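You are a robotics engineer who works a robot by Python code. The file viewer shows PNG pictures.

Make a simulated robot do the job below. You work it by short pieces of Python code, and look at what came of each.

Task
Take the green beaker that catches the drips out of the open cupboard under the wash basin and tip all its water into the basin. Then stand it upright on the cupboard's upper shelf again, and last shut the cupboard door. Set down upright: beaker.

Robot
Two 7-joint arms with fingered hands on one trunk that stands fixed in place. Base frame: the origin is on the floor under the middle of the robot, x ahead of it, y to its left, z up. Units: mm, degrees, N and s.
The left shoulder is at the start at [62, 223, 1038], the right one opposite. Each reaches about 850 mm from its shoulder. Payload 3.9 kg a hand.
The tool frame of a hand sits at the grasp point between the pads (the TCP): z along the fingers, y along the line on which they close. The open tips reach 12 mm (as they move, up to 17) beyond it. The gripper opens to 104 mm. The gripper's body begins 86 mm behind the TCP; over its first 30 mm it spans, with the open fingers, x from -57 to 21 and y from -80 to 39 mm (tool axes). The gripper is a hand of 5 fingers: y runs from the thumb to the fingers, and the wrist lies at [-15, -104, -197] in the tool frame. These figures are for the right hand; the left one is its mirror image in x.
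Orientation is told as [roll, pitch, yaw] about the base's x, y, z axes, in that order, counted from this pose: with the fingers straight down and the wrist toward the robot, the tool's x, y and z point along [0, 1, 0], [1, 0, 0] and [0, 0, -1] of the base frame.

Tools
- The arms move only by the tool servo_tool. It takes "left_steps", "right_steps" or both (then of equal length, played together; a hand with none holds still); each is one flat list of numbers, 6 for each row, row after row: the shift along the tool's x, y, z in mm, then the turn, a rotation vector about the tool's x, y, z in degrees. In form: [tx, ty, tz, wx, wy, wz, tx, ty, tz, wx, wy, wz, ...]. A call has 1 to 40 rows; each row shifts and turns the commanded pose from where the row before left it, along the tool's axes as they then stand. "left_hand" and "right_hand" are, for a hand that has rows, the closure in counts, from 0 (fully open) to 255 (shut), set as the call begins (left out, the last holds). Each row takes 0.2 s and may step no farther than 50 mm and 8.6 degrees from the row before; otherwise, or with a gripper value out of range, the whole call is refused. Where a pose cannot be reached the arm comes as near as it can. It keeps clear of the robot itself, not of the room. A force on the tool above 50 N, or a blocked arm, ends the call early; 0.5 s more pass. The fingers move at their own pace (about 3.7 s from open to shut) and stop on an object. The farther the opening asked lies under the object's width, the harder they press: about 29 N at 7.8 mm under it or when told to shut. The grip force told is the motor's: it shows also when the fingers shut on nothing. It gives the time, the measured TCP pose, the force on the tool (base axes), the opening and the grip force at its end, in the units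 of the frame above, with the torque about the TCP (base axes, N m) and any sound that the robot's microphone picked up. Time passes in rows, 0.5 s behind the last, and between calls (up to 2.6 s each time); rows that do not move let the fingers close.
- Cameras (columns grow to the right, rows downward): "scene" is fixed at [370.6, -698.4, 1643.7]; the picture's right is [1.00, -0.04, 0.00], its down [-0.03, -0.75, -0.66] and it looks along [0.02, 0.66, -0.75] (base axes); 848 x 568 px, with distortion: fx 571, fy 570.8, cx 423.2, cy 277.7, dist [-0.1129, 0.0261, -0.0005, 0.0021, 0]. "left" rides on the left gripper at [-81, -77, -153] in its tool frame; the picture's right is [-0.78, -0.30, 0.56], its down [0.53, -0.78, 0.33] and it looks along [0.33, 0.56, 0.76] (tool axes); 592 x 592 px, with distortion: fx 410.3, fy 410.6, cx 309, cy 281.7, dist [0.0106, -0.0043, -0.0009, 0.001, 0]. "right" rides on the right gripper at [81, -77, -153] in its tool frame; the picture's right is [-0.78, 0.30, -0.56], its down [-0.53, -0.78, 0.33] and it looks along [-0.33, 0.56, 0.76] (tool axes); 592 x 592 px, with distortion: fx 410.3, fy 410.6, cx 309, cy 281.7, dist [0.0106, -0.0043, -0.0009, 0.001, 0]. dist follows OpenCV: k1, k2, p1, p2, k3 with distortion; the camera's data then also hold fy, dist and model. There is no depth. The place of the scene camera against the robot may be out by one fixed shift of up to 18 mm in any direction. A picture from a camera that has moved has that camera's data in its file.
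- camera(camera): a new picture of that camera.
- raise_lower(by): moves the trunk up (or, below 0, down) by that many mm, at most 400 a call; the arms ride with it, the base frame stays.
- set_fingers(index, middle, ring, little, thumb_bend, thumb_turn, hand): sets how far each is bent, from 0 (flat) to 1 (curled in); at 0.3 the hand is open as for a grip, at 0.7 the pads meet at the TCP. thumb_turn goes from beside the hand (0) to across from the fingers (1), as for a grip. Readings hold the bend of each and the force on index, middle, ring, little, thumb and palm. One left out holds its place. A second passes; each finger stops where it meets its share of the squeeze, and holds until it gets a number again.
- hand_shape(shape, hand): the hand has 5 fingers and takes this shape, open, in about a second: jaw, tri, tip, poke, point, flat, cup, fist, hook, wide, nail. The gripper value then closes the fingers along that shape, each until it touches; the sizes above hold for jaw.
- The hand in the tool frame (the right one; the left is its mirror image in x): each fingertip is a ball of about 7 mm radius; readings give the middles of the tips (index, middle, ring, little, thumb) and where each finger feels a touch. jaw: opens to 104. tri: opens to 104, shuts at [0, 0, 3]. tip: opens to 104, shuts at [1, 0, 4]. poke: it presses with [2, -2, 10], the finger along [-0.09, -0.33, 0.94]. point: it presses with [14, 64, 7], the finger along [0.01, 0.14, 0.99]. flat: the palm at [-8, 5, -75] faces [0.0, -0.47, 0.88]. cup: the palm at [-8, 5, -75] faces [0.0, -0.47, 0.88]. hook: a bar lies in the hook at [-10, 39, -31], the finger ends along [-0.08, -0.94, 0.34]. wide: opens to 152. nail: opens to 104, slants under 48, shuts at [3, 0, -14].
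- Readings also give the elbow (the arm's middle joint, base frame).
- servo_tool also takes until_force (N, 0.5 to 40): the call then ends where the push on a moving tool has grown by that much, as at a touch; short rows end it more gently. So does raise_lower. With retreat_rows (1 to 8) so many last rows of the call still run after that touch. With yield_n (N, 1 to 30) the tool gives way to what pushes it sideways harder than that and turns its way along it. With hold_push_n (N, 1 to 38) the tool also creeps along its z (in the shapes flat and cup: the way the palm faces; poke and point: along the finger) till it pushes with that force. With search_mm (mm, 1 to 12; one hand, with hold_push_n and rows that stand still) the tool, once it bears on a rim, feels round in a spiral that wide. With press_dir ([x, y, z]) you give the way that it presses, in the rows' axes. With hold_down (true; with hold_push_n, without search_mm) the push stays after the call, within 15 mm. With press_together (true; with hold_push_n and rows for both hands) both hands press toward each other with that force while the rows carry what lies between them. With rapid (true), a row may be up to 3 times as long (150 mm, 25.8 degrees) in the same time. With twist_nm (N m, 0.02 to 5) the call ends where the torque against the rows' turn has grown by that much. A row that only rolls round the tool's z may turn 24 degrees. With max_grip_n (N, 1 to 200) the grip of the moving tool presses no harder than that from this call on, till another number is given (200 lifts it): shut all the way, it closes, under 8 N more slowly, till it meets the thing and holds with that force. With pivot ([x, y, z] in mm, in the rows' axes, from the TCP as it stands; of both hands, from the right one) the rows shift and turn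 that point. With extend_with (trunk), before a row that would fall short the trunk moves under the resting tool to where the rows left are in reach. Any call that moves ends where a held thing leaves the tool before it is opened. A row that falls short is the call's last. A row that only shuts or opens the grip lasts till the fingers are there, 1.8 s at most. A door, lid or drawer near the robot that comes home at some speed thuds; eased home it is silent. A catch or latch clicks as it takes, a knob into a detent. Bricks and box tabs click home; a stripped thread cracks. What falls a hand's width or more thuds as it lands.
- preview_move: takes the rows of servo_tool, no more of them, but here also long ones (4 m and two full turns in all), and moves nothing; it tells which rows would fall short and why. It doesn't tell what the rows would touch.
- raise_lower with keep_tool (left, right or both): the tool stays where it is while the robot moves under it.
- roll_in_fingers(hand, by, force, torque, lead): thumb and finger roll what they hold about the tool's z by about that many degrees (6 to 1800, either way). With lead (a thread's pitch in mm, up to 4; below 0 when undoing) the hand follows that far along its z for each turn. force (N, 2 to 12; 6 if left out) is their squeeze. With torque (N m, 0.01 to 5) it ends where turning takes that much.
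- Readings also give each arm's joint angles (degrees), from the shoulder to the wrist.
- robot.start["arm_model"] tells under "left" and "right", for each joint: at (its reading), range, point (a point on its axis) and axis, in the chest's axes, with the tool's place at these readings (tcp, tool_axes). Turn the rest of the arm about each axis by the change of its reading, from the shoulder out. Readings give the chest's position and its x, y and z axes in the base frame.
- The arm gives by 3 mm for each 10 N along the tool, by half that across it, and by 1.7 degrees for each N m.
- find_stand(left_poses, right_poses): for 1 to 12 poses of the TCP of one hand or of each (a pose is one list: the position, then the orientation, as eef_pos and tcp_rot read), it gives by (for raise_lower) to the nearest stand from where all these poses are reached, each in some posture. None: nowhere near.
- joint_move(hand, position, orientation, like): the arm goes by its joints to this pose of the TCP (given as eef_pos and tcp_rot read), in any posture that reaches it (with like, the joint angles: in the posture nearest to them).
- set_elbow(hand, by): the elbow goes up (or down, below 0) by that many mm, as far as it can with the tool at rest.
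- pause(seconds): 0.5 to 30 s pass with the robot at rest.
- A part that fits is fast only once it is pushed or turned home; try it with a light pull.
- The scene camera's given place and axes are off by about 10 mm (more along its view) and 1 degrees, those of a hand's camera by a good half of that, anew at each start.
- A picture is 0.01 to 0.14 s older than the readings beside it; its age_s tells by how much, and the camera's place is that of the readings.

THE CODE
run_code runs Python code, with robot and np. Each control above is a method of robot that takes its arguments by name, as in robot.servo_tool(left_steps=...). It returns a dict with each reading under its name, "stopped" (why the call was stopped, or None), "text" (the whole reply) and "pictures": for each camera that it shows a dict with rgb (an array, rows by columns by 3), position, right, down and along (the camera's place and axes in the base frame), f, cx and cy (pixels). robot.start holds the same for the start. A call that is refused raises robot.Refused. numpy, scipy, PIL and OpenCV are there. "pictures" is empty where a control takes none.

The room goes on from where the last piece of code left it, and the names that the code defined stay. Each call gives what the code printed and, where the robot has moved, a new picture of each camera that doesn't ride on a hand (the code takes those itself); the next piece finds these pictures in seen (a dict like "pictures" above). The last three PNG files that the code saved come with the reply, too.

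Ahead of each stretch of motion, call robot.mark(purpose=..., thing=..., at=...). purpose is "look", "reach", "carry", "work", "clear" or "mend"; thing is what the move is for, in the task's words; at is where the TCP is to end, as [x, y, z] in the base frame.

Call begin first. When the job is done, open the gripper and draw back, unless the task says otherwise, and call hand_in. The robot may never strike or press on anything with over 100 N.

Request:
begin()

```text
The code runs in /workdir/runs/start0.
time_s: 0.0
left_eef_pos: [562.6, 133.7, 1183.9]
left_tcp_rot: [-0.1, 0.0, 0.1]
left_force: [-0.3, 0.7, -0.2]
left_torque: [0.0, 0.01, -0.02]
left_gripper_width: 103.9
left_grip_force: 0.1
left_shape: jaw
left_bend: [0.3, 0.3, 0.3, 0.3, 0.3, 0.97]
left_finger forces: [0.0, 0.1, 0.0, 0.0, 0.1, 0.0]
left_fingertips: [[-6.5, 57.9, 2.4], [11.2, 59.0, 3.8], [27.2, 59.7, -0.1], [43.4, 56.6, -18.8], [0.0, -59.5, 2.4]]
left_joint angles: [122.8, 21.9, -56.1, 74.0, 67.5, -112.1, 43.6]
left_elbow: [345.2, 329.4, 1164.1]
right_eef_pos: [488.4, -276.5, 1199.4]
right_tcp_rot: [0.1, 0.0, 0.0]
right_force: [-0.3, -0.1, -0.1]
right_torque: [-0.01, 0.02, 0.01]
right_gripper_width: 103.6
right_grip_force: 0.0
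right_shape: jaw
right_bend: [0.3, 0.3, 0.3, 0.3, 0.3, 0.97]
right_finger forces: [0.0, 0.1, 0.1, 0.0, 0.0, 0.0]
right_fingertips: [[6.2, 58.3, 2.7], [-11.4, 58.6, 4.1], [-28.5, 59.3, -0.3], [-43.2, 57.1, -18.9], [0.0, -58.9, 2.0]]
right_joint angles: [130.7, 46.4, -61.9, 86.9, -96.4, 112.8, -141.9]
right_elbow: [265.0, -448.0, 1165.8]
trunk travel left (down, up): [-164.0, 227.0]
chest position: [26.8, -0.5, 1045.5]
chest axes: [[0.9827, 0.0001, -0.1853], [0.0, 1.0, 0.0008], [0.1853, -0.0007, 0.9827]]
at 0 s; pictures: scene
```

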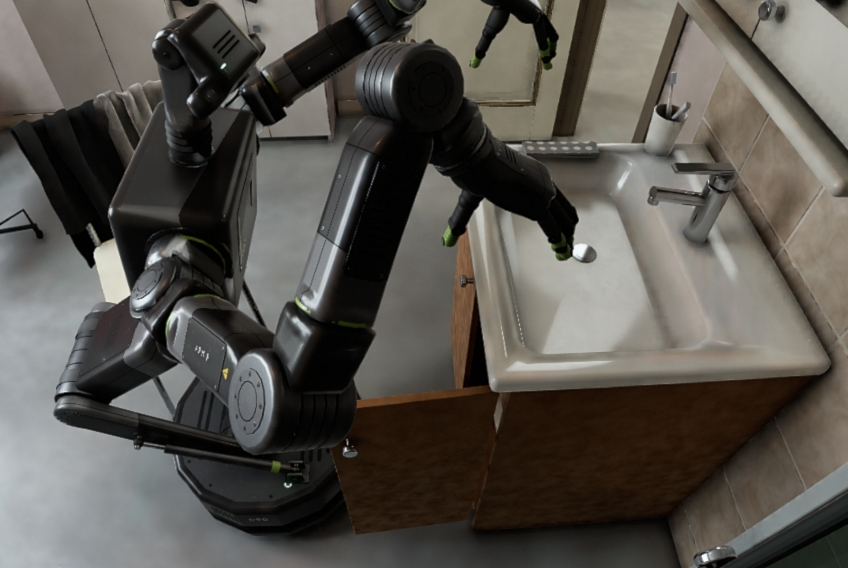

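```python
import json, cv2
from PIL import Image
print(robot.start.keys())
print(json.dumps(robot.start['arm_model'], default=lambda o: np.array(o).tolist()))
def save(p,name,scale=1):
    im=Image.fromarray(p['rgb'])
    if scale!=1: im=im.resize((int(im.width*scale),int(im.height*scale)),Image.LANCZOS)
    im.save(name)
s0=robot.start['pictures']['scene']
print({k:v for k,v in s0.items() if k!='rgb'})
l0=robot.camera(camera='left')['pictures']['left']
r0=robot.camera(camera='right')['pictures']['right']
print({k:v for k,v in l0.items() if k!='rgb'})
print({k:v for k,v in r0.items() if k!='rgb'})
save(s0,'s0.png',2);save(l0,'l0.png',1.5);save(r0,'r0.png',1.5)
```

```text
dict_keys(['stopped', 'text', 'time_s', 'left_eef_pos', 'left_tcp_rot', 'left_force', 'left_torque', 'left_gripper_width', 'left_grip_force', 'left_shape', 'left_bend', 'left_finger forces', 'left_fingertips', 'left_joint angles', 'left_elbow', 'right_eef_pos', 'right_tcp_rot', 'right_force', 'right_torque', 'right_gripper_width', 'right_grip_force', 'right_shape', 'right_bend', 'right_finger forces', 'right_fingertips', 'right_joint angles', 'right_elbow', 'trunk travel left (down, up)', 'chest position', 'chest axes', 'pictures', 'arm_model'])
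{"left": {"at": [122.76, 21.89, -56.1, 74.04, 67.49, -112.14, 43.64], "range": [[-66.0, 170.0], [-23.0, 147.0], [-147.0, 147.0], [2.0, 144.0], [-164.0, 164.0], [-115.0, 115.0], [-172.0, 172.0]], "point": [[37.5, 154.3, 0.2], [37.5, 223.8, 0.1], [114.1, 260.5, 49.6], [292.0, 330.7, 177.8], [323.9, 280.4, 256.7], [359.4, 149.3, 411.1], [400.1, 149.3, 374.1]], "axis": [[-0.0001, -1.0, 0.0007], [-0.543, 0.0007, 0.8397], [-0.7792, -0.3731, -0.5036], [0.6253, -0.518, -0.5837], [-0.1728, 0.6375, -0.7509], [-0.4636, -0.7252, -0.509], [-0.7398, 0.0007, 0.6728]], "slides": [false, false, false, false, false, false, false], "tcp": [498.7, 134.1, 236.7], "tool_axes": [[-0.0011, 1.0, -0.0022], [0.9826, 0.0014, 0.1859], [0.1859, -0.0019, -0.9826]]}, "right": {"at": [130.74, 46.4, -61.86, 86.93, -96.42, 112.78, -141.92], "range": [[-66.0, 170.0], [-23.0, 147.0], [-147.0, 147.0], [2.0, 144.0], [-164.0, 164.0], [-115.0, 115.0], [-172.0, 172.0]], "point": [[37.5, -152.8, 0.4], [37.5, -222.3, 0.5], [88.7, -293.4, 44.9], [211.8, -447.2, 164.0], [241.5, -407.3, 249.3], [283.0, -290.3, 413.2], [323.7, -290.3, 376.2]], "axis": [[-0.0001, -1.0, 0.0007], [0.6544, -0.0007, -0.7561], [0.5213, -0.7239, 0.4518], [-0.8354, -0.3248, 0.4435], [0.2019, 0.569, 0.7971], [-0.4147, 0.787, -0.4568], [0.7399, -0.0006, -0.6727]], "slides": [false, false, false, false, false, false, false], "tcp": [422.4, -275.4, 238.8], "tool_axes": [[0.0002, 1.0, -0.0006], [0.9825, -0.0001, 0.1861], [0.1861, -0.0006, -0.9825]]}}
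{'position': array([ 370.6, -698.4, 1643.7]), 'right': array([ 0.9994, -0.0359,  0.    ]), 'down': array([-0.027 , -0.7511, -0.6597]), 'along': array([ 0.0237,  0.6593, -0.7515]), 'f': 571.0, 'cx': 423.2, 'cy': 277.7, 'fy': 570.8, 'dist': array([-0.1129,  0.0261, -0.0005,  0.0021,  0.    ]), 'model': 'radial', 'age_s': 0.038}
{'position': array([ 484.8,   50.5, 1336.3]), 'right': array([-0.2959, -0.777 , -0.5557]), 'down': array([-0.7781,  0.5335, -0.3316]), 'along': array([ 0.5541,  0.3343, -0.7624]), 'f': 410.3, 'cx': 309.0, 'cy': 281.7, 'fy': 410.6, 'dist': array([ 0.0106, -0.0043, -0.0009,  0.001 ,  0.    ]), 'model': 'radial', 'age_s': 0.036}
{'position': array([ 410.9, -195.4, 1351.5]), 'right': array([ 0.2984, -0.7771,  0.5541]), 'down': array([-0.776 , -0.5356, -0.3332]), 'along': array([ 0.5558, -0.3306, -0.7628]), 'f': 410.3, 'cx': 309.0, 'cy': 281.7, 'fy': 410.6, 'dist': array([ 0.0106, -0.0043, -0.0009,  0.001 ,  0.    ]), 'model': 'radial', 'age_s': 0.036}
at 0 s; pictures: s0.png, l0.png, r0.png
```

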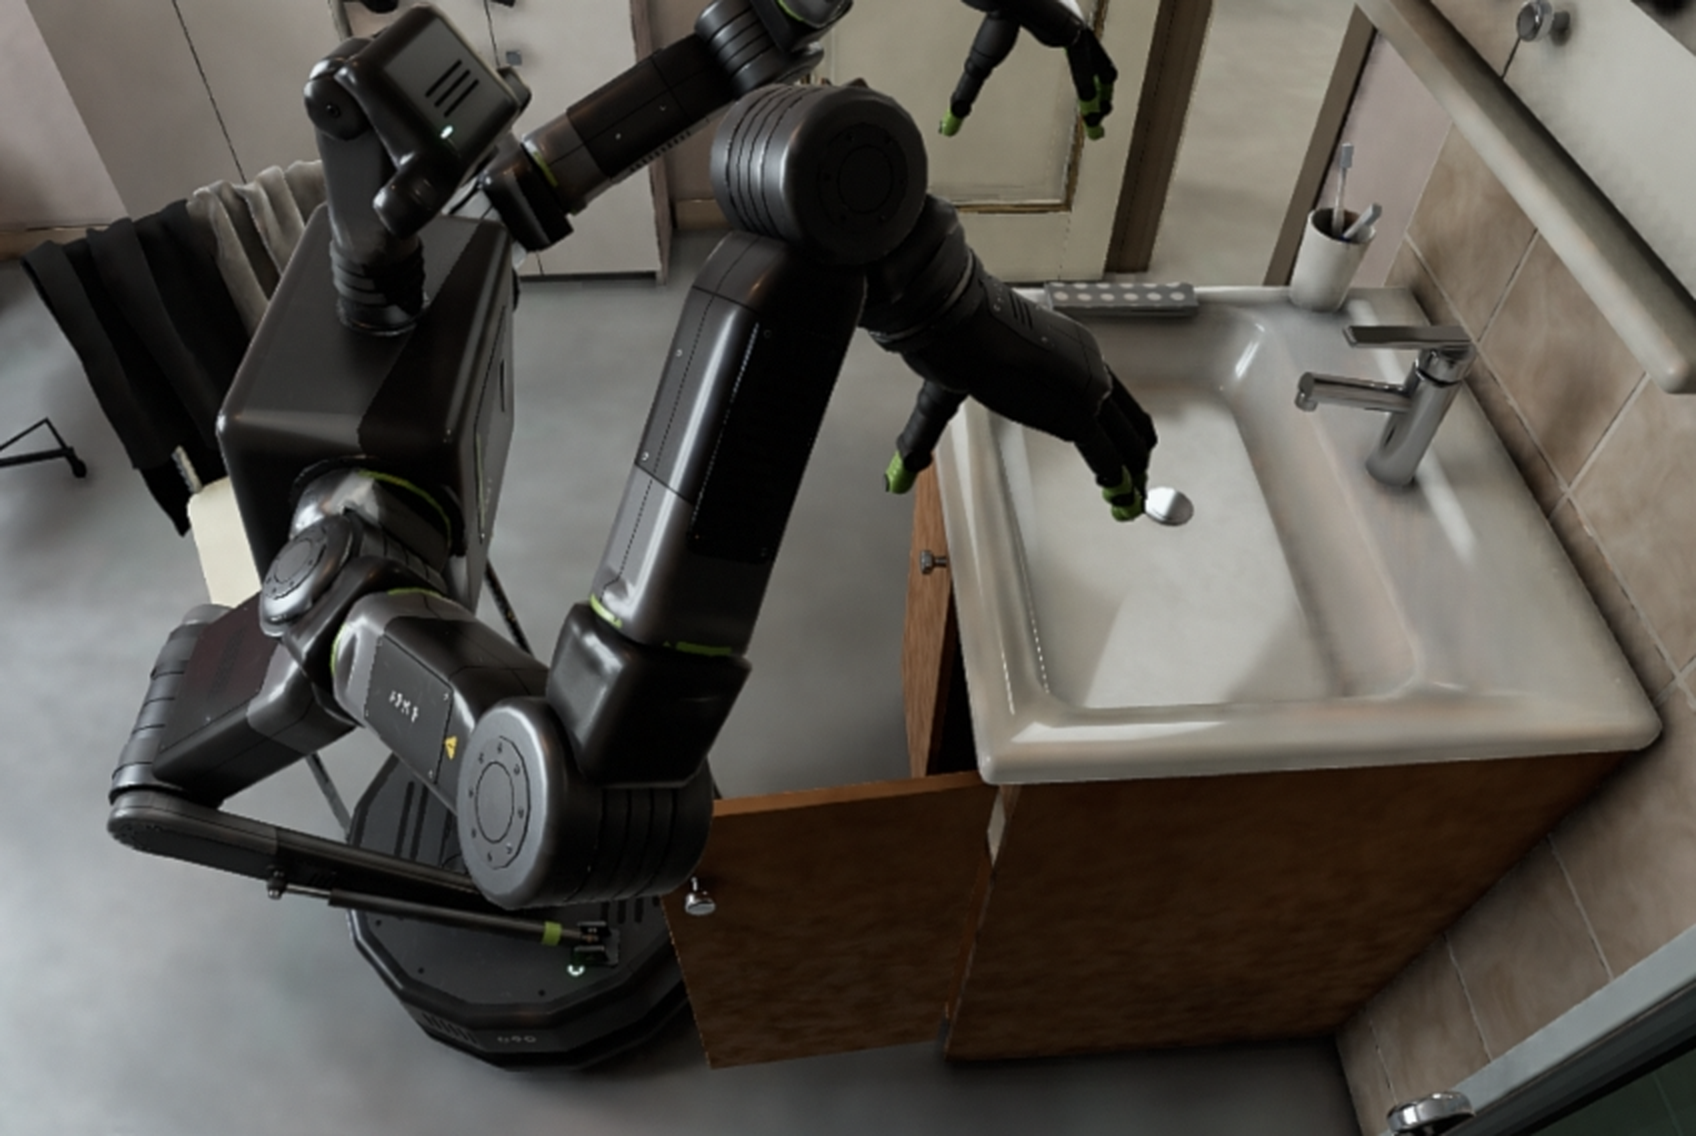

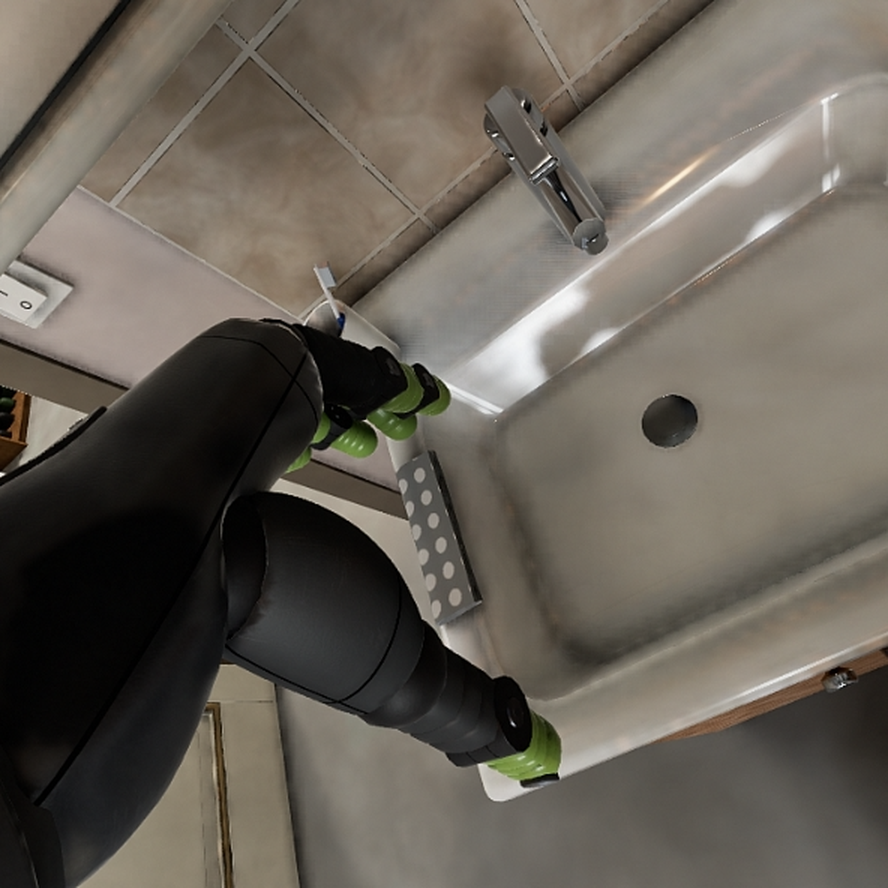

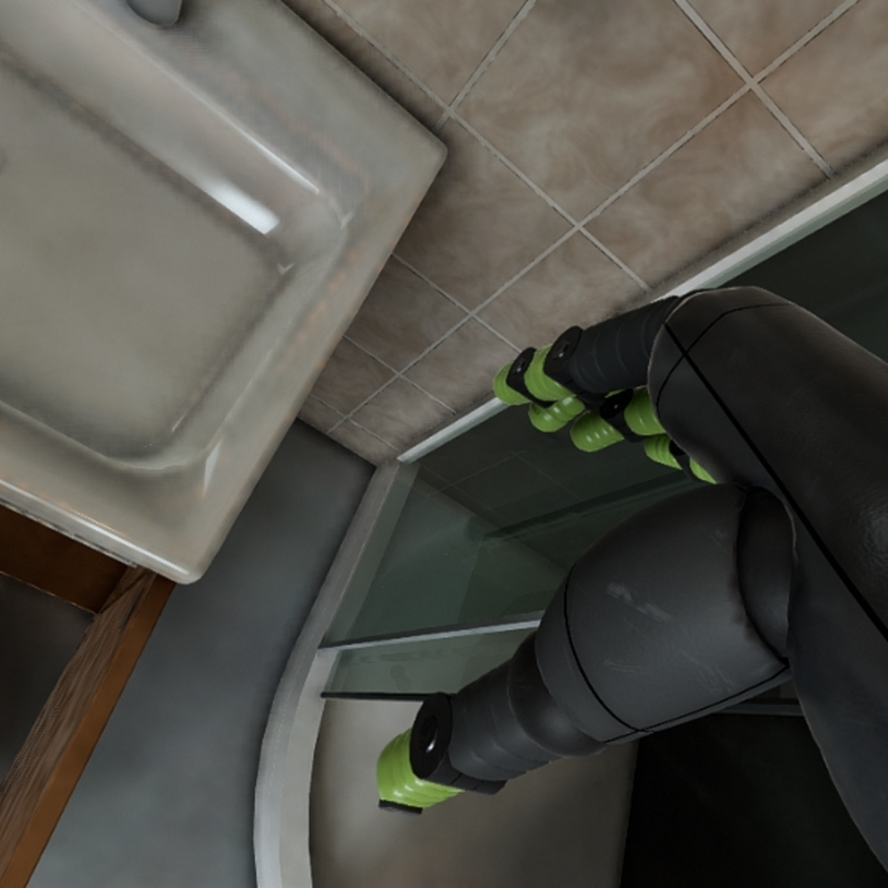

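```python
np.set_printoptions(precision=1,suppress=True,linewidth=160)
def K(p): return np.array([[p['f'],0,p['cx']],[0,p.get('fy',p['f']),p['cy']],[0,0,1.]])
def Rc(p): return np.array([p['right'],p['down'],p['along']],float)
def ray(p,u,v):
    x=cv2.undistortPoints(np.array([[[u,v]]],float),K(p),np.array(p['dist'],float))[0,0]
    d=Rc(p).T@np.array([x[0],x[1],1.]); return np.array(p['position'],float),d/np.linalg.norm(d)
def proj(p,X):
    X=np.atleast_2d(np.array(X,float)); c=(X-np.array(p['position']))@Rc(p).T
    uv,_=cv2.projectPoints(c,np.zeros(3),np.zeros(3),K(p),np.array(p['dist'],float)); return uv[:,0]
def tri(*obs):
    A=np.zeros((3,3));b=np.zeros(3);rs=[]
    for p,u,v in obs:
        o,d=ray(p,u,v);M=np.eye(3)-np.outer(d,d);A+=M;b+=M@o;rs.append((o,M))
    X=np.linalg.solve(A,b);return X,[round(float(np.linalg.norm(M@(X-o))),1) for o,M in rs]
def onplane(p,u,v,ax,val):
    o,d=ray(p,u,v);return o+d*(val-o[ax])/d[ax]
S=lambda u,v:(s0,u/2,v/2);L=lambda u,v:(l0,u/1.5,v/1.5);R_=lambda u,v:(r0,u/1.5,v/1.5)
print('drain',tri(S(1169,506),L(669,420)))
print('FR corner',tri(S(985,778),R_(190,582)))
print('BR corner',tri(S(1660,725),R_(446,150)))
print('knob L',tri(S(927,562),L(838,681)))
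print('spout',tri(S(1306,385),L(590,235)))
print('box',tri(S(1047,285),L(437,625)),tri(S(1193,284),L(398,470)))
print('brush',tri(S(1346,155),L(324,275)))
print('floor',onplane(*S(946,1062),2,0),onplane(*S(1338,1035),2,0))
print('door top hinge',tri(S(985,780),R_(160,580)))
for z in (760,780,800,820):
    print(z,'door top',onplane(*S(715,800),2,z),onplane(*S(715,815),2,z),onplane(*S(975,772),2,z),onplane(*R_(175,585),2,z),onplane(*R_(22,886),2,z),onplane(*R_(0,868),2,z))
def crop(p,box,name,sc=4,gain=1):
    a=np.clip(255*(p['rgb']/255.)**(1/gain),0,255).astype(np.uint8)
    im=Image.fromarray(a).crop(box); im=im.resize((im.width*sc,im.height*sc),Image.BICUBIC); im.save(name)
crop(s0,(300,200,560,560),'c.png',4,1.7)
```

```text
drain (array([733.5,  90.7, 810.1]), [5.7, 5.7])
FR corner (array([ 501.5, -250.4,  868.5]), [7.4, 7.4])
BR corner (array([1046.3, -248. ,  897.6]), [2.5, 2.5])
knob L (array([497.3,  94.9, 724.1]), [12.2, 12.2])
spout (array([805.4,  56.3, 995.9]), [0.2, 0.2])
box (array([628.4, 312.3, 925.2]), [6.9, 6.9]) (array([781.2, 309.1, 924.6]), [0.4, 0.4])
brush (array([ 851.8,  224.3, 1107.2]), [20.5, 20.5])
floor [ 527.3 -206.1    0. ] [1095.4 -200.8    0. ]
door top hinge (array([ 503.3, -234.4,  836.4]), [4.3, 4.3])
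760 door top [ 273.6 -202.8  760. ] [ 274.1 -217.5  760. ] [ 503.1 -182.7  760. ] [ 523.5 -252.8  760. ] [ 310.  -269.4  760. ] [ 315.7 -250.9  760. ]
780 door top [ 275.8 -214.   780. ] [ 276.3 -228.4  780. ] [ 500.1 -194.4  780. ] [ 519.7 -250.9  780. ] [ 313.5 -266.9  780. ] [ 319. -249.  780.]
800 door top [ 278.  -225.2  800. ] [ 278.5 -239.3  800. ] [ 497.1 -206.1  800. ] [ 515.9 -248.9  800. ] [ 316.9 -264.4  800. ] [ 322.2 -247.1  800. ]
820 door top [ 280.2 -236.5  820. ] [ 280.7 -250.2  820. ] [ 494.1 -217.7  820. ] [ 512.1 -247.   820. ] [ 320.3 -261.9  820. ] [ 325.4 -245.2  820. ]
at 0 s; pictures: c.png
```

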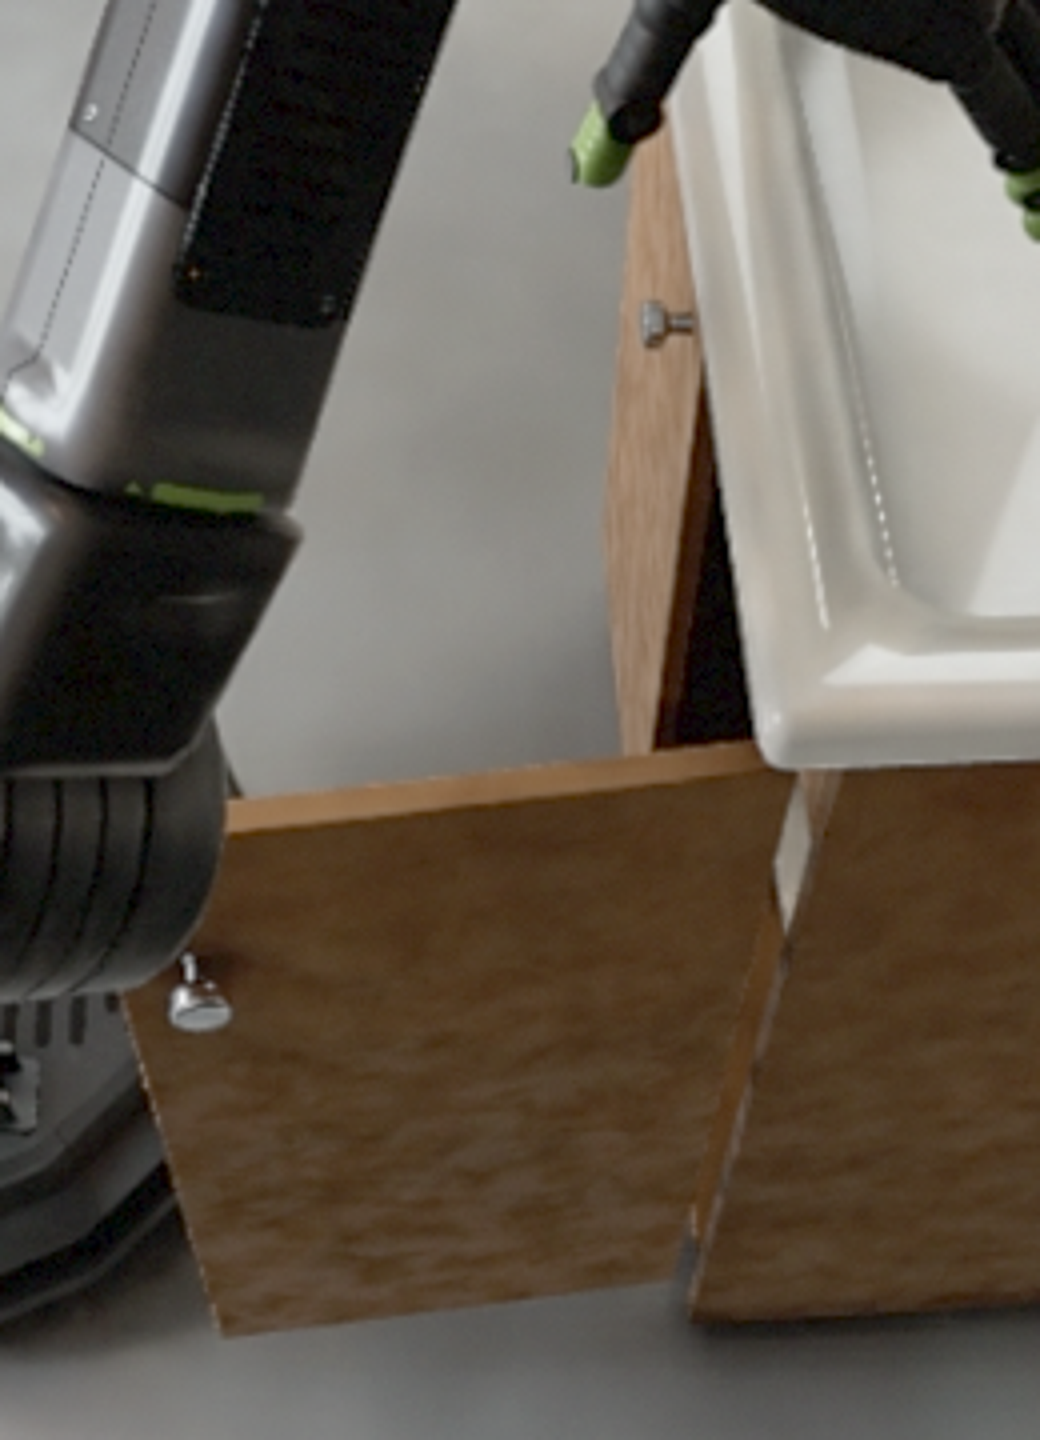

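```python
from scipy.spatial.transform import Rotation as Rot, Slerp
from scipy.interpolate import CubicSpline, PchipInterpolator
from scipy.optimize import least_squares
R0=np.array([[0,1,0],[1,0,0],[0,0,-1.]]).T
def Rof(rpy): return Rot.from_euler('xyz',rpy,degrees=True).as_matrix()@R0
def rpyof(R): return Rot.from_matrix(R@R0.T).as_euler('xyz',degrees=True)
AM=robot.start['arm_model']
def fk(h,q,st):
    m=AM[h];R=np.eye(3);t=np.zeros(3);pts=[]
    for i in range(7):
        p=np.array(m['point'][i]);a=np.array(m['axis'][i]);a=a/np.linalg.norm(a)
        pts.append(R@p+t)
        Ri=Rot.from_rotvec(a*np.radians(q[i]-m['at'][i])).as_matrix()
        t=t+R@(p-Ri@p);R=R@Ri
    C=np.array(st['chest axes']).T;c=np.array(st['chest position'])
    return C@(R@np.array(m['tcp'])+t)+c, C@R@np.array(m['tool_axes']).T, np.array([C@p+c for p in pts])
st=robot.start
print(fk('left',st['left_joint angles'],st))
def rows_from(p0,Rs0,poses):
    rows=[];p=np.array(p0,float);R=Rs0
    for P,Q in poses:
        rows+=list(R.T@(np.array(P)-p))+list(Rot.from_matrix(R.T@Q).as_rotvec(degrees=True));p=np.array(P,float);R=Q
    return [float(x) for x in rows]
def path(st,h,wps,n,ease=True,ts=None):
    # wps: list of [x,y,z,r,p,y]; smooth interpolation in position and rpy
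    W=np.array([list(st[h+'_eef_pos'])+list(st[h+'_tcp_rot'])]+[list(w) for w in wps],float)
    if ts is None:
        d=[max(np.linalg.norm(W[i+1,:3]-W[i,:3])/40,np.degrees(Rot.from_matrix(Rof(W[i,3:]).T@Rof(W[i+1,3:])).magnitude())/7,1e-3) for i in range(len(W)-1)]
        ts=np.r_[0,np.cumsum(d)]
    ts=np.array(ts,float)/ts[-1]
    f=PchipInterpolator(ts,W,axis=0)
    u=np.arange(1,n+1)/n
    if ease: u=0.4*u+0.6*(0.5-0.5*np.cos(np.pi*u))
    X=f(np.clip(u,0,1))
    poses=[(x[:3],Rof(x[3:])) for x in X]
    rows=rows_from(W[0,:3],Rof(W[0,3:]),poses)
    r=np.array(rows).reshape(-1,6)
    print('max step',np.linalg.norm(r[:,:3],axis=1).max().round(1),np.linalg.norm(r[:,3:],axis=1).max().round(1))
    return rows,X
rows,X=path(st,'left',[[425,40,1010,-55,0,25],[425,-50,740,-90,0,48]],24)
print(X)
print(robot.preview_move(left_steps=rows)['text'])
for z in (550,620,700):
    print(z,robot.find_stand(left_poses=[[425,-50,z,-90,0,48],[630,-90,z,-90,0,48],[450,0,1030,-90,0,48],[650,50,1030,-90,0,48],[650,50,1010,-90,120,48]])['text'])
```

```text
(array([ 560.8,  133.6, 1186.2]), array([[-0.,  1.,  0.],
       [ 1.,  0., -0.],
       [-0.,  0., -1.]]), array([[  63.7,  153.8, 1038.9],
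       [  63.7,  223.3, 1038.8],
       [ 148.1,  260. , 1073.4],
       [ 346.6,  330.2, 1166.6],
       [ 392.6,  279.9, 1238.2],
       [ 456.1,  148.8, 1383.3],
       [ 489.3,  148.8, 1339.4]]))
max step 30.4 5.8
[[ 555.1  130.7 1180.5   -2.3    0.     0.9]
 [ 545.7  126.8 1175.9   -5.     0.     2. ]
 [ 534.6  122.1 1169.8   -8.2    0.     3.3]
 [ 521.9  116.6 1162.   -12.     0.     4.7]
 [ 508.   110.3 1152.2  -16.1    0.     6.4]
 [ 493.4  103.2 1140.5  -20.6    0.     8.3]
 [ 478.7   95.4 1126.6  -25.4    0.    10.4]
 [ 464.3   86.9 1110.6  -30.4    0.    12.7]
 [ 451.2   77.9 1092.6  -35.5    0.    15.1]
 [ 440.    68.4 1072.8  -40.7    0.    17.6]
 [ 431.5   58.5 1051.5  -45.9    0.    20.2]
 [ 426.4   48.4 1029.   -51.     0.    22.8]
 [ 425.    38.2 1005.8  -55.9    0.    25.5]
 [ 425.    27.9  980.7  -60.6    0.    28.2]
 [ 425.    17.6  953.6  -65.     0.    30.8]
 [ 425.     7.6  925.2  -69.2    0.    33.4]
 [ 425.    -2.1  896.3  -73.1    0.    35.9]
 [ 425.   -11.4  867.8  -76.7    0.    38.2]
 [ 425.   -19.9  840.4  -79.8    0.    40.4]
 [ 425.   -27.8  814.8  -82.6    0.    42.4]
 [ 425.   -34.8  791.5  -85.     0.    44.2]
 [ 425.   -40.9  771.   -87.1    0.    45.7]
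 [ 425.   -46.   753.8  -88.7    0.    47. ]
 [ 425.   -50.   740.   -90.     0.    48. ]]
left hand would fall short: row 13, 14, 15, 16, 17, 18, 19, 20, 21, 22, 23, 24 (row 13: joint 4 at its end (1 is at the shoulder); short by 21.0 mm and 5.0 degrees; another posture of the arm reaches the last pose; with extend_with the robot looks for a place from which the rows are in reach)
left fingertips at the last pose, as now bent (base frame): [[464.0, -9.0, 747.0], [466.0, -9.0, 730.0], [463.0, -5.0, 713.0], [447.0, 5.0, 698.0], [385.0, -95.0, 741.0]]
550 by: None
620 by: None
700 by: None
at 0 s; pictures: scene
```

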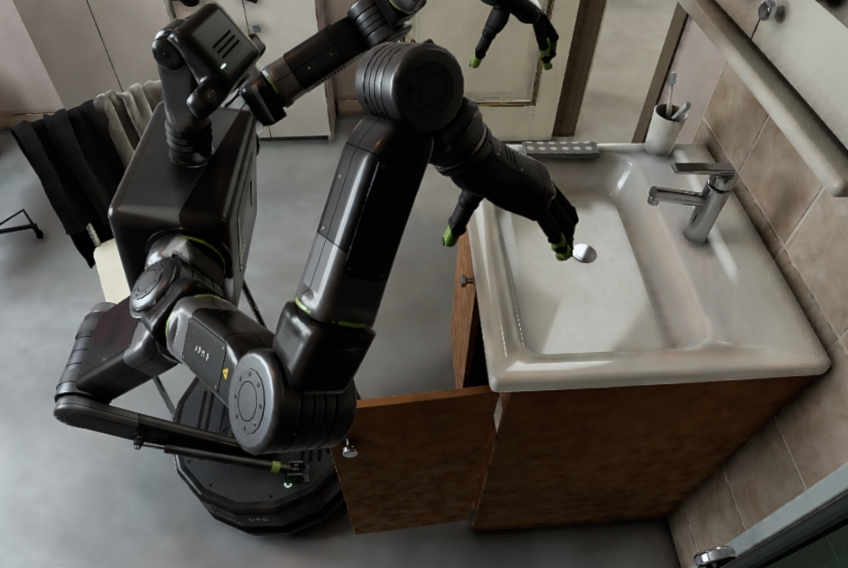

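```python
def ik(h,P,R,q0,st,w=0.02,elbow=None,we=0.01):
    m=AM[h];lo=np.array(m['range'])[:,0];hi=np.array(m['range'])[:,1]
    q0=np.clip(np.array(q0,float),lo+.01,hi-.01)
    def res(q):
        p,Q,pts=fk(h,q,st)
        r=np.r_[p-P,5*Rot.from_matrix(Q@R.T).as_rotvec(degrees=True),w*(q-q0)]
        if elbow is not None: r=np.r_[r,we*(pts[3]-elbow)]
        return r
    s=least_squares(res,q0,bounds=(lo,hi));p,Q,pts=fk(h,s.x,st)
    return s.x,np.linalg.norm(s.fun[:6]),pts
def sim(h,X,st,q=None,every=1):
    q=np.array(st[h+'_joint angles']) if q is None else q
    for i,x in enumerate(X):
        q,e,pts=ik(h,np.array(x[:3]),Rof(x[3:]),q,st)
        if i%every==0 or i==len(X)-1: print(i+1,np.array(x).round(),'q',q.round(),'e%.0f'%e,'elb',pts[3].round(),'wr',pts[5].round())
    return q
rows,X=path(st,'left',[[440,-60,1000,-60,0,25],[440,-90,740,-90,0,45]],24)
q=sim('left',X,st,every=2)
print(robot.preview_move(left_steps=rows)['text'])
for z in (500,550,620,700):
    print(z,robot.find_stand(left_poses=[[440,-90,z,-90,0,45],[630,-90,z,-90,0,45]])['text'],robot.find_stand(right_poses=[[440,-90,z,90,0,-60],[630,-90,z,90,0,-60]])['text'])
```

```text
max step 29.9 5.8
1 [ 556.  124. 1181.   -2.    0.    1.] q [ 122.   22.  -55.   76.   68. -112.   47.] e0 elb [ 349.  331. 1161.] wr [ 451.  146. 1378.]
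3 [ 539.   99. 1172.   -9.    0.    3.] q [ 119.   22.  -52.   83.   70. -112.   58.] e0 elb [ 353.  334. 1147.] wr [ 432.  139. 1365.]
5 [ 516.   67. 1156.  -17.    0.    6.] q [ 114.   23.  -49.   92.   71. -111.   72.] e0 elb [ 360.  336. 1125.] wr [ 405.  128. 1340.]
7 [ 491.   31. 1132.  -27.    0.   10.] q [ 109.   23.  -47.  104.   69. -108.   89.] e0 elb [ 367.  336. 1095.] wr [ 371.  114. 1302.]
9 [ 468.   -4. 1099.  -37.    0.   14.] q [ 102.   22.  -47.  117.   62. -106.  106.] e0 elb [ 373.  331. 1058.] wr [ 335.   97. 1247.]
11 [ 449.  -35. 1058.  -48.    0.   19.] q [  94.   20.  -51.  128.   49. -104.  122.] e0 elb [ 376.  321. 1013.] wr [ 300.   79. 1180.]
13 [ 440.  -56. 1012.  -58.    0.   24.] q [  85.   19.  -60.  136.   30. -102.  134.] e0 elb [371. 311. 963.] wr [ 275.   62. 1105.]
15 [440. -69. 962. -67.   0.  29.] q [ 75.  18. -72. 138.   6. -99. 144.] e0 elb [353. 308. 910.] wr [ 259.   45. 1026.]
17 [440. -79. 904. -74.   0.  33.] q [ 66.  18. -85. 134. -17. -95. 154.] e0 elb [327. 306. 861.] wr [246.  25. 942.]
19 [440. -85. 845. -81.   0.  38.] q [ 59.  17. -93. 125. -35. -92. 165.] e0 elb [301. 300. 825.] wr [237.   6. 863.]
21 [440. -89. 794. -85.   0.  41.] q [ 48.  16. -93. 114. -49. -86. 172.] e0 elb [259. 292. 784.] wr [231.  -9. 795.]
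23 [440. -90. 754. -89.   0.  44.] q [ 26.  12. -76. 105. -68. -69. 172.] e0 elb [157. 274. 728.] wr [228. -20. 743.]
24 [440. -90. 740. -90.   0.  45.] q [ 11.   6. -60. 101. -82. -53. 172.] e0 elb [ 78. 239. 711.] wr [227. -24. 725.]
every row is in reach
left fingertips at the last pose, as now bent (base frame): [[481.0, -51.0, 747.0], [482.0, -51.0, 730.0], [480.0, -48.0, 713.0], [465.0, -36.0, 698.0], [398.0, -133.0, 741.0]]
500 by: -100.0 by: -100.0
550 by: None by: -100.0
620 by: -100.0 by: 0.0
700 by: -100.0 by: 0.0
at 0 s; pictures: scene
```

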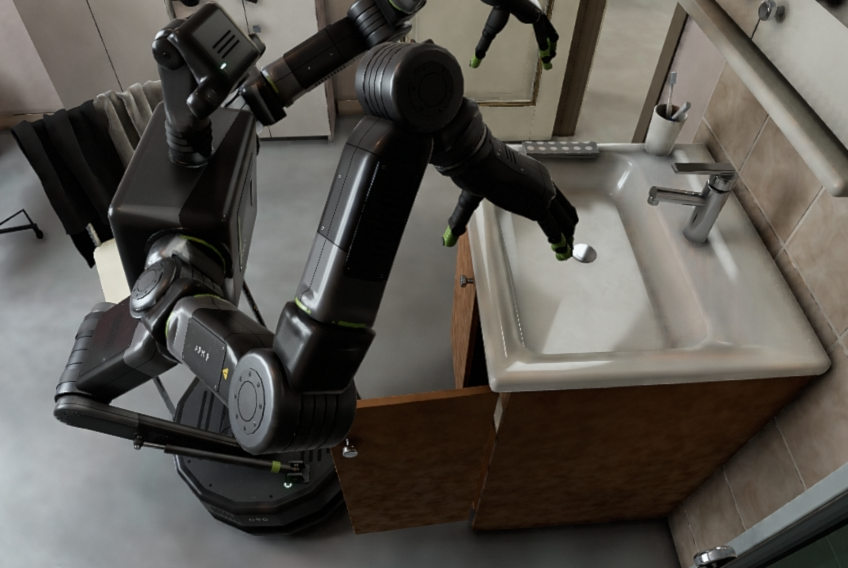

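```python
rows,X=path(st,'right',[[440,-100,1050,50,0,-25],[440,-60,900,75,0,-40],[440,-70,740,90,0,-55]],24)
q=sim('right',X,st,every=2)
print(robot.preview_move(right_steps=rows)['text'])
def low(st,dz):
    s=dict(st);s['chest position']=np.array(st['chest position'])+[0,0,dz];return s
def swivel_scan(h,x,st,q):
    # list postures for several elbow swivels
    P=np.array(x[:3],float);R=Rof(x[3:])
    q,e,pts=ik(h,P,R,q,st)
    sh=pts[1];sg=1 if h=='left' else -1
    wr=P+R@np.array([15*sg,-104.5,-197]);u=(wr-sh);d=np.linalg.norm(u);u/=d
    dn=np.array([0,0,-1.]);dn-=u*(dn@u);dn/=np.linalg.norm(dn);o=np.cross(u,dn)*sg
    print(h,x,'wrist',wr.round(),'d',d.round())
    for a in (0,30,60,90,120):
        v=dn*np.cos(np.radians(a))+o*np.sin(np.radians(a))
        el=sh+u*d*.53+v*np.sqrt(max(328**2-(d*.53)**2,100))
        qq,e,pts=ik(h,P,R,q,st,w=0.001,elbow=el,we=0.05)
        print('  ',a,qq.round(),'e%.0f'%e,pts[3].round())
for x in ([440,-90,660,-90,0,45],[630,-90,660,-90,0,45],[440,-90,1000,-90,0,45],[650,50,1000,-90,0,45]):
    swivel_scan('left',x,low(st,-130),[ 48,16,-93,114,-49,-86,160])
```

```text
max step 34.8 6.6
1 [ 485. -267. 1197.    2.    0.   -1.] q [ 130.   47.  -61.   88.  -95.  112. -139.] e0 elb [ 266. -449. 1164.] wr [ 380. -288. 1393.]
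3 [ 477. -242. 1188.    8.    0.   -3.] q [ 128.   47.  -60.   93.  -93.  110. -129.] e0 elb [ 268. -452. 1156.] wr [ 370. -277. 1381.]
5 [ 466. -210. 1172.   15.    0.   -7.] q [ 125.   49.  -58.  100.  -91.  106. -116.] e0 elb [ 268. -458. 1143.] wr [ 355. -263. 1358.]
7 [ 456. -175. 1146.   24.    0.  -11.] q [ 121.   51.  -57.  111.  -91.  100. -100.] e0 elb [ 265. -468. 1124.] wr [ 334. -247. 1320.]
9 [ 446. -141. 1112.   34.    0.  -17.] q [115.  54. -56. 123. -95.  92. -82.] e0 elb [ 260. -478. 1101.] wr [ 311. -230. 1266.]
11 [ 441. -111. 1070.   45.    0.  -22.] q [ 107.   56.  -57.  136. -108.   85.  -62.] e0 elb [ 259. -485. 1073.] wr [ 287. -210. 1198.]
13 [ 440.  -86. 1020.   56.    0.  -29.] q [ 104.   56.  -70.  144. -129.   79.  -41.] e13 elb [ 263. -483. 1057.] wr [ 279. -188. 1124.]
15 [440. -66. 954.  68.   0. -35.] q [ 110.   47. -105.  144. -164.   77.   -8.] e39 elb [ 298. -449. 1074.] wr [ 286. -151. 1022.]
17 [440. -60. 891.  76.   0. -41.] q [ 130.   -1. -147.  144. -164.  104.   59.] e29 elb [ 357. -206. 1186.] wr [ 233. -105.  929.]
19 [440. -61. 835.  82.   0. -46.] q [ 116.   -3. -147.  138. -164.  115.   62.] e38 elb [ 382. -193. 1112.] wr [224. -86. 877.]
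21 [440. -64. 788.  86.   0. -51.] q [ 108.   -4. -147.  129. -164.  115.   63.] e57 elb [ 389. -190. 1066.] wr [237. -67. 835.]
23 [440. -68. 753.  89.   0. -54.] q [ 102.   -4. -147.  121. -164.  115.   64.] e72 elb [ 390. -189. 1028.] wr [246. -53. 800.]
24 [440. -70. 740.  90.   0. -55.] q [  99.   -4. -147.  118. -164.  115.   65.] e77 elb [ 389. -189. 1014.] wr [249. -48. 786.]
right hand would fall short: row 13, 14, 15, 16, 17, 18, 19, 20, 21, 22, 23, 24 (row 13: joint 4 at its end (1 is at the shoulder); short by 17.0 mm and 4.0 degrees; another posture of the arm reaches the last pose; with extend_with the robot looks for a place from which the rows are in reach)
right fingertips at the last pose, as now bent (base frame): [[474.0, -116.0, 747.0], [475.0, -117.0, 730.0], [472.0, -119.0, 713.0], [455.0, -128.0, 698.0], [406.0, -21.0, 741.0]]
left [440, -90, 660, -90, 0, 45] wrist [227. -25. 645.] d 397.0
   0 [  9.   3. -57. 109. -76. -51. 159.] e0 [ 64. 223. 581.]
   30 [ 31.  12. -78. 109. -65. -74. 169.] e0 [178. 272. 605.]
   60 [ 38.  13. -86. 110. -60. -82. 172.] e1 [214. 278. 622.]
   90 [ 39.  13. -86. 110. -60. -82. 172.] e2 [217. 277. 624.]
   120 [ 39.  13. -86. 110. -59. -82. 172.] e2 [218. 277. 624.]
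left [630, -90, 660, -90, 0, 45] wrist [417. -25. 645.] d 506.0
   0 [ 27. -11. -33.  81. -70. -29. 157.] e0 [170. 148. 608.]
   30 [ 40.   2. -56.  81. -59. -47. 171.] e0 [235. 218. 629.]
   60 [ 41.   3. -58.  81. -57. -49. 172.] e1 [241. 222. 633.]
   90 [ 42.   3. -58.  81. -57. -49. 172.] e1 [242. 223. 634.]
   120 [ 42.   3. -58.  81. -57. -49. 172.] e2 [243. 224. 634.]
left [440, -90, 1000, -90, 0, 45] wrist [227. -25. 985.] d 306.0
   0 [  55.  -23.  -50.  129.  -40. -100.  109.] e0 [278.  81. 705.]
   30 [  61.  -18.  -52.  129.  -36. -105.  116.] e0 [306. 105. 722.]
   60 [  78.   -7.  -60.  129.  -20. -115.  136.] e0 [366. 166. 794.]
   90 [  79.   -6.  -61.  129.  -19. -115.  138.] e2 [369. 172. 800.]
   120 [  80.   -5.  -61.  129.  -18. -115.  140.] e3 [372. 177. 806.]
left [650, 50, 1000, -90, 0, 45] wrist [437. 115. 985.] d 396.0
   0 [ 59. -12. -11. 110.  -9. -69.  93.] e0 [314. 151. 710.]
   30 [ 67.  10. -29. 110.  -2. -71. 120.] e0 [342. 271. 742.]
   60 [ 83.  28. -53. 110.   6. -71. 147.] e0 [351. 362. 830.]
   90 [107.  36. -84. 110.  12. -67. 172.] e0 [339. 399. 943.]
   120 [108.  36. -84. 110.  12. -67. 172.] e1 [338. 399. 944.]
at 0 s; pictures: scene
```

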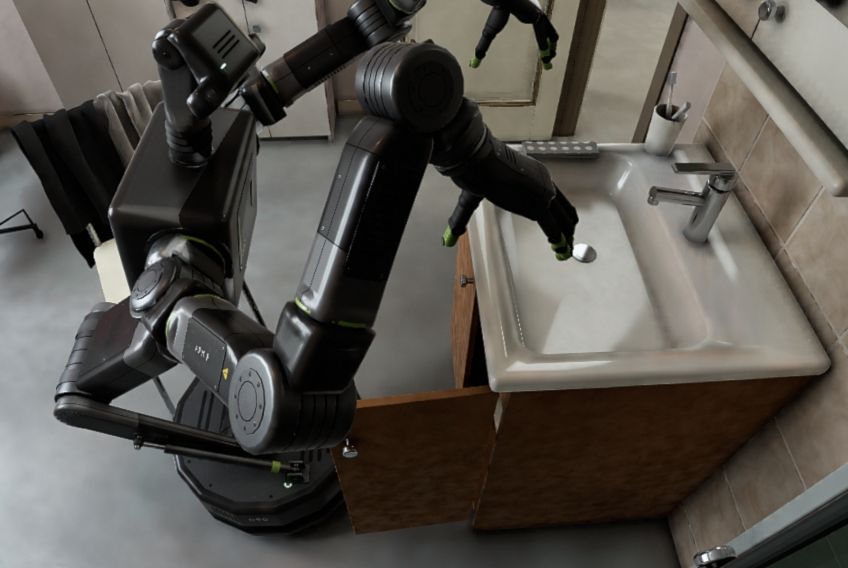

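```python
print([onplane(*L(*uv),2,865) for uv in ((886,648),(660,740),(505,801))])
print([onplane(*R_(*uv),2,865) for uv in ((1,503),(175,583))])
def handbox(h,x):
    sg=-1 if h=='left' else 1
    B=np.array([[sg*a,b,c] for a in (-58,24) for b in (-68,74) for c in (-129,11)]+[[sg*81,-77,-153]])
    return np.array(x[:3])+B@Rof(x[3:]).T
rows,X=path(st,'left',[[425,-60,1010,-60,0,27],[420,-85,850,-83,0,42],[425,-90,740,-90,0,48]],24)
for x in X[8:]:
    b=handbox('left',x);print(x.round(),b.min(0).round(),b.max(0).round())
q=sim('left',X,st,every=3)
print(robot.preview_move(left_steps=rows)['text'])
```

```text
[array([510.4,  50. , 865. ]), array([510.2, 204.1, 865. ]), array([511.6, 336.9, 865. ])]
[array([ 502.7, -122.9,  865. ]), array([ 504.7, -241.9,  865. ])]
max step 35.4 6.5
[ 457.   -4. 1107.  -36.    0.   15.] [ 360.  -46. 1064.] [ 535.  133. 1279.]
[ 446.  -20. 1087.  -41.    0.   17.] [ 343.  -64. 1041.] [ 524.  125. 1256.]
[ 437.  -34. 1066.  -47.    0.   20.] [ 327.  -81. 1016.] [ 515.  117. 1229.]
[ 430.  -47. 1043.  -52.    0.   23.] [314. -95. 990.] [ 507.  109. 1200.]
[ 426.  -57. 1019.  -58.    0.   26.] [ 304. -106.  964.] [ 502.  102. 1169.]
[424. -65. 994. -63.   0.  29.] [ 296. -116.  937.] [ 499.   95. 1135.]
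[422. -71. 962. -69.   0.  32.] [ 289. -124.  904.] [ 495.   88. 1093.]
[421. -77. 927. -74.   0.  36.] [ 284. -131.  869.] [ 491.   80. 1047.]
[420. -81. 893. -79.   0.  39.] [ 277. -136.  834.] [ 488.   73. 1002.]
[420. -84. 861. -82.   0.  41.] [ 270. -140.  802.] [485.  67. 963.]
[420. -86. 834. -84.   0.  43.] [ 265. -142.  775.] [483.  62. 929.]
[421. -88. 809. -86.   0.  45.] [ 262. -144.  750.] [482.  59. 900.]
[422. -89. 787. -88.   0.  46.] [ 261. -146.  729.] [482.  56. 874.]
[423. -90. 768. -89.   0.  47.] [ 260. -147.  710.] [482.  54. 852.]
[424. -90. 752. -90.   0.  47.] [ 260. -148.  694.] [482.  52. 835.]
[425. -90. 740. -90.   0.  48.] [ 260. -148.  682.] [483.  51. 821.]
1 [ 555.  124. 1182.   -2.    0.    1.] q [ 122.   22.  -55.   76.   68. -112.   47.] e0 elb [ 348.  331. 1162.] wr [ 450.  145. 1379.]
4 [ 523.   83. 1170.  -12.    0.    4.] q [ 118.   22.  -51.   87.   71. -113.   65.] e0 elb [ 355.  333. 1142.] wr [ 415.  130. 1360.]
7 [ 483.   31. 1140.  -25.    0.   10.] q [ 110.   22.  -47.  104.   70. -110.   89.] e0 elb [ 366.  332. 1105.] wr [ 363.  110. 1312.]
10 [ 446.  -20. 1087.  -41.    0.   17.] q [ 100.   20.  -48.  123.   59. -108.  116.] e0 elb [ 377.  321. 1050.] wr [ 304.   84. 1225.]
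13 [ 426.  -57. 1019.  -58.    0.   26.] q [  88.   16.  -62.  138.   30. -107.  139.] e0 elb [377. 299. 979.] wr [ 256.   55. 1111.]
16 [421. -77. 927. -74.   0.  36.] q [  74.   14.  -88.  137.  -12. -106.  158.] e0 elb [353. 284. 896.] wr [223.  20. 967.]
19 [420. -86. 834. -84.   0.  43.] q [  60.   12. -101.  122.  -41. -102.  172.] e0 elb [306. 274. 823.] wr [209. -13. 838.]
22 [423. -90. 768. -89.   0.  47.] q [ 32.  12. -85. 107. -65. -81. 172.] e0 elb [186. 271. 738.] wr [208. -30. 757.]
24 [425. -90. 740. -90.   0.  48.] q [  7.   3. -60. 101. -86. -55. 172.] e0 elb [ 55. 225. 711.] wr [209. -36. 725.]
every row is in reach
left fingertips at the last pose, as now bent (base frame): [[464.0, -49.0, 747.0], [465.0, -49.0, 730.0], [463.0, -46.0, 713.0], [447.0, -35.0, 698.0], [385.0, -135.0, 741.0]]
at 0 s; pictures: scene
```

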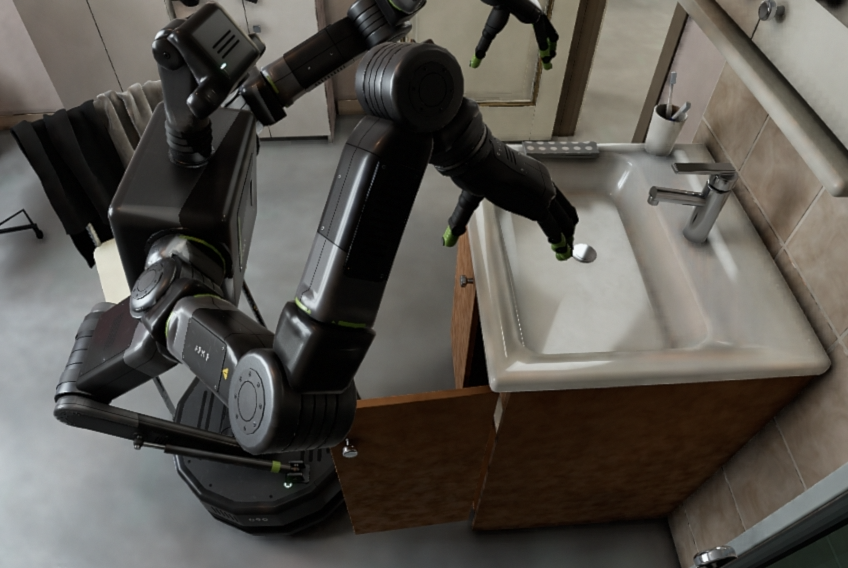

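```python
def show(r,h='left'):
    print('stopped',r['stopped'],'t',r['time_s'])
    for k in ('eef_pos','tcp_rot','force','torque','gripper_width','grip_force','finger forces','joint angles','elbow'): print(' ',k,r[h+'_'+k])
    print('  chest',r['chest position'],r['chest axes'][0],r['trunk travel left (down, up)'])
rows,X=path(st,'left',[[425,-60,1010,-60,0,27],[420,-85,850,-83,0,42],[425,-90,750,-90,0,47]],24)
robot.mark(purpose='reach',thing='green beaker',at=[425,-90,750])
st=robot.servo_tool(left_steps=rows);print(st['text'])
l1=robot.camera(camera='left')['pictures']['left'];st1=st
save(l1,'l1.png',2)
```

```text
max step 34.3 6.3
time_s: 6.0
left_eef_pos: [422.8, -90.7, 752.0]
left_tcp_rot: [-89.7, -0.1, 47.1]
left_force: [0.8, -0.4, 0.4]
left_torque: [0.01, -0.01, -0.04]
left_gripper_width: 103.7
left_grip_force: 0.1
left_shape: jaw
left_bend: [0.3, 0.3, 0.3, 0.3, 0.3, 0.97]
left_finger forces: [0.0, 0.1, 0.0, 0.0, 0.0, 0.0]
left_fingertips: [[-6.5, 57.9, 2.4], [11.2, 59.0, 3.8], [27.2, 59.7, -0.1], [43.4, 56.6, -18.8], [0.0, -59.5, 2.4]]
left_joint angles: [20.8, 9.8, -73.8, 104.2, -74.4, -69.6, 171.9]
left_elbow: [128.0, 261.8, 717.2]
right_eef_pos: [488.7, -276.6, 1199.1]
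right_tcp_rot: [0.1, 0.0, 0.0]
right_force: [0.1, -0.1, -0.2]
right_torque: [0.0, -0.02, 0.01]
right_gripper_width: 103.6
right_grip_force: 0.2
right_shape: jaw
right_bend: [0.3, 0.3, 0.3, 0.3, 0.3, 0.97]
right_finger forces: [0.0, 0.1, 0.1, 0.0, 0.1, 0.0]
right_fingertips: [[6.2, 58.3, 2.7], [-11.4, 58.6, 4.1], [-28.5, 59.3, -0.3], [-43.2, 57.1, -18.9], [0.0, -58.9, 2.0]]
right_joint angles: [130.6, 46.2, -62.0, 86.7, -96.5, 112.7, -142.0]
right_elbow: [264.5, -448.6, 1164.9]
left joints allow a turn about the tool's z of: [250.0, -100.0]
trunk travel left (down, up): [-164.0, 227.0]
chest position: [23.8, -1.4, 1044.5]
chest axes: [[0.9829, 0.0003, -0.1841], [0.0, 1.0, 0.0014], [0.1841, -0.0014, 0.9829]]
at 6 s; pictures: scene, l1.png
```

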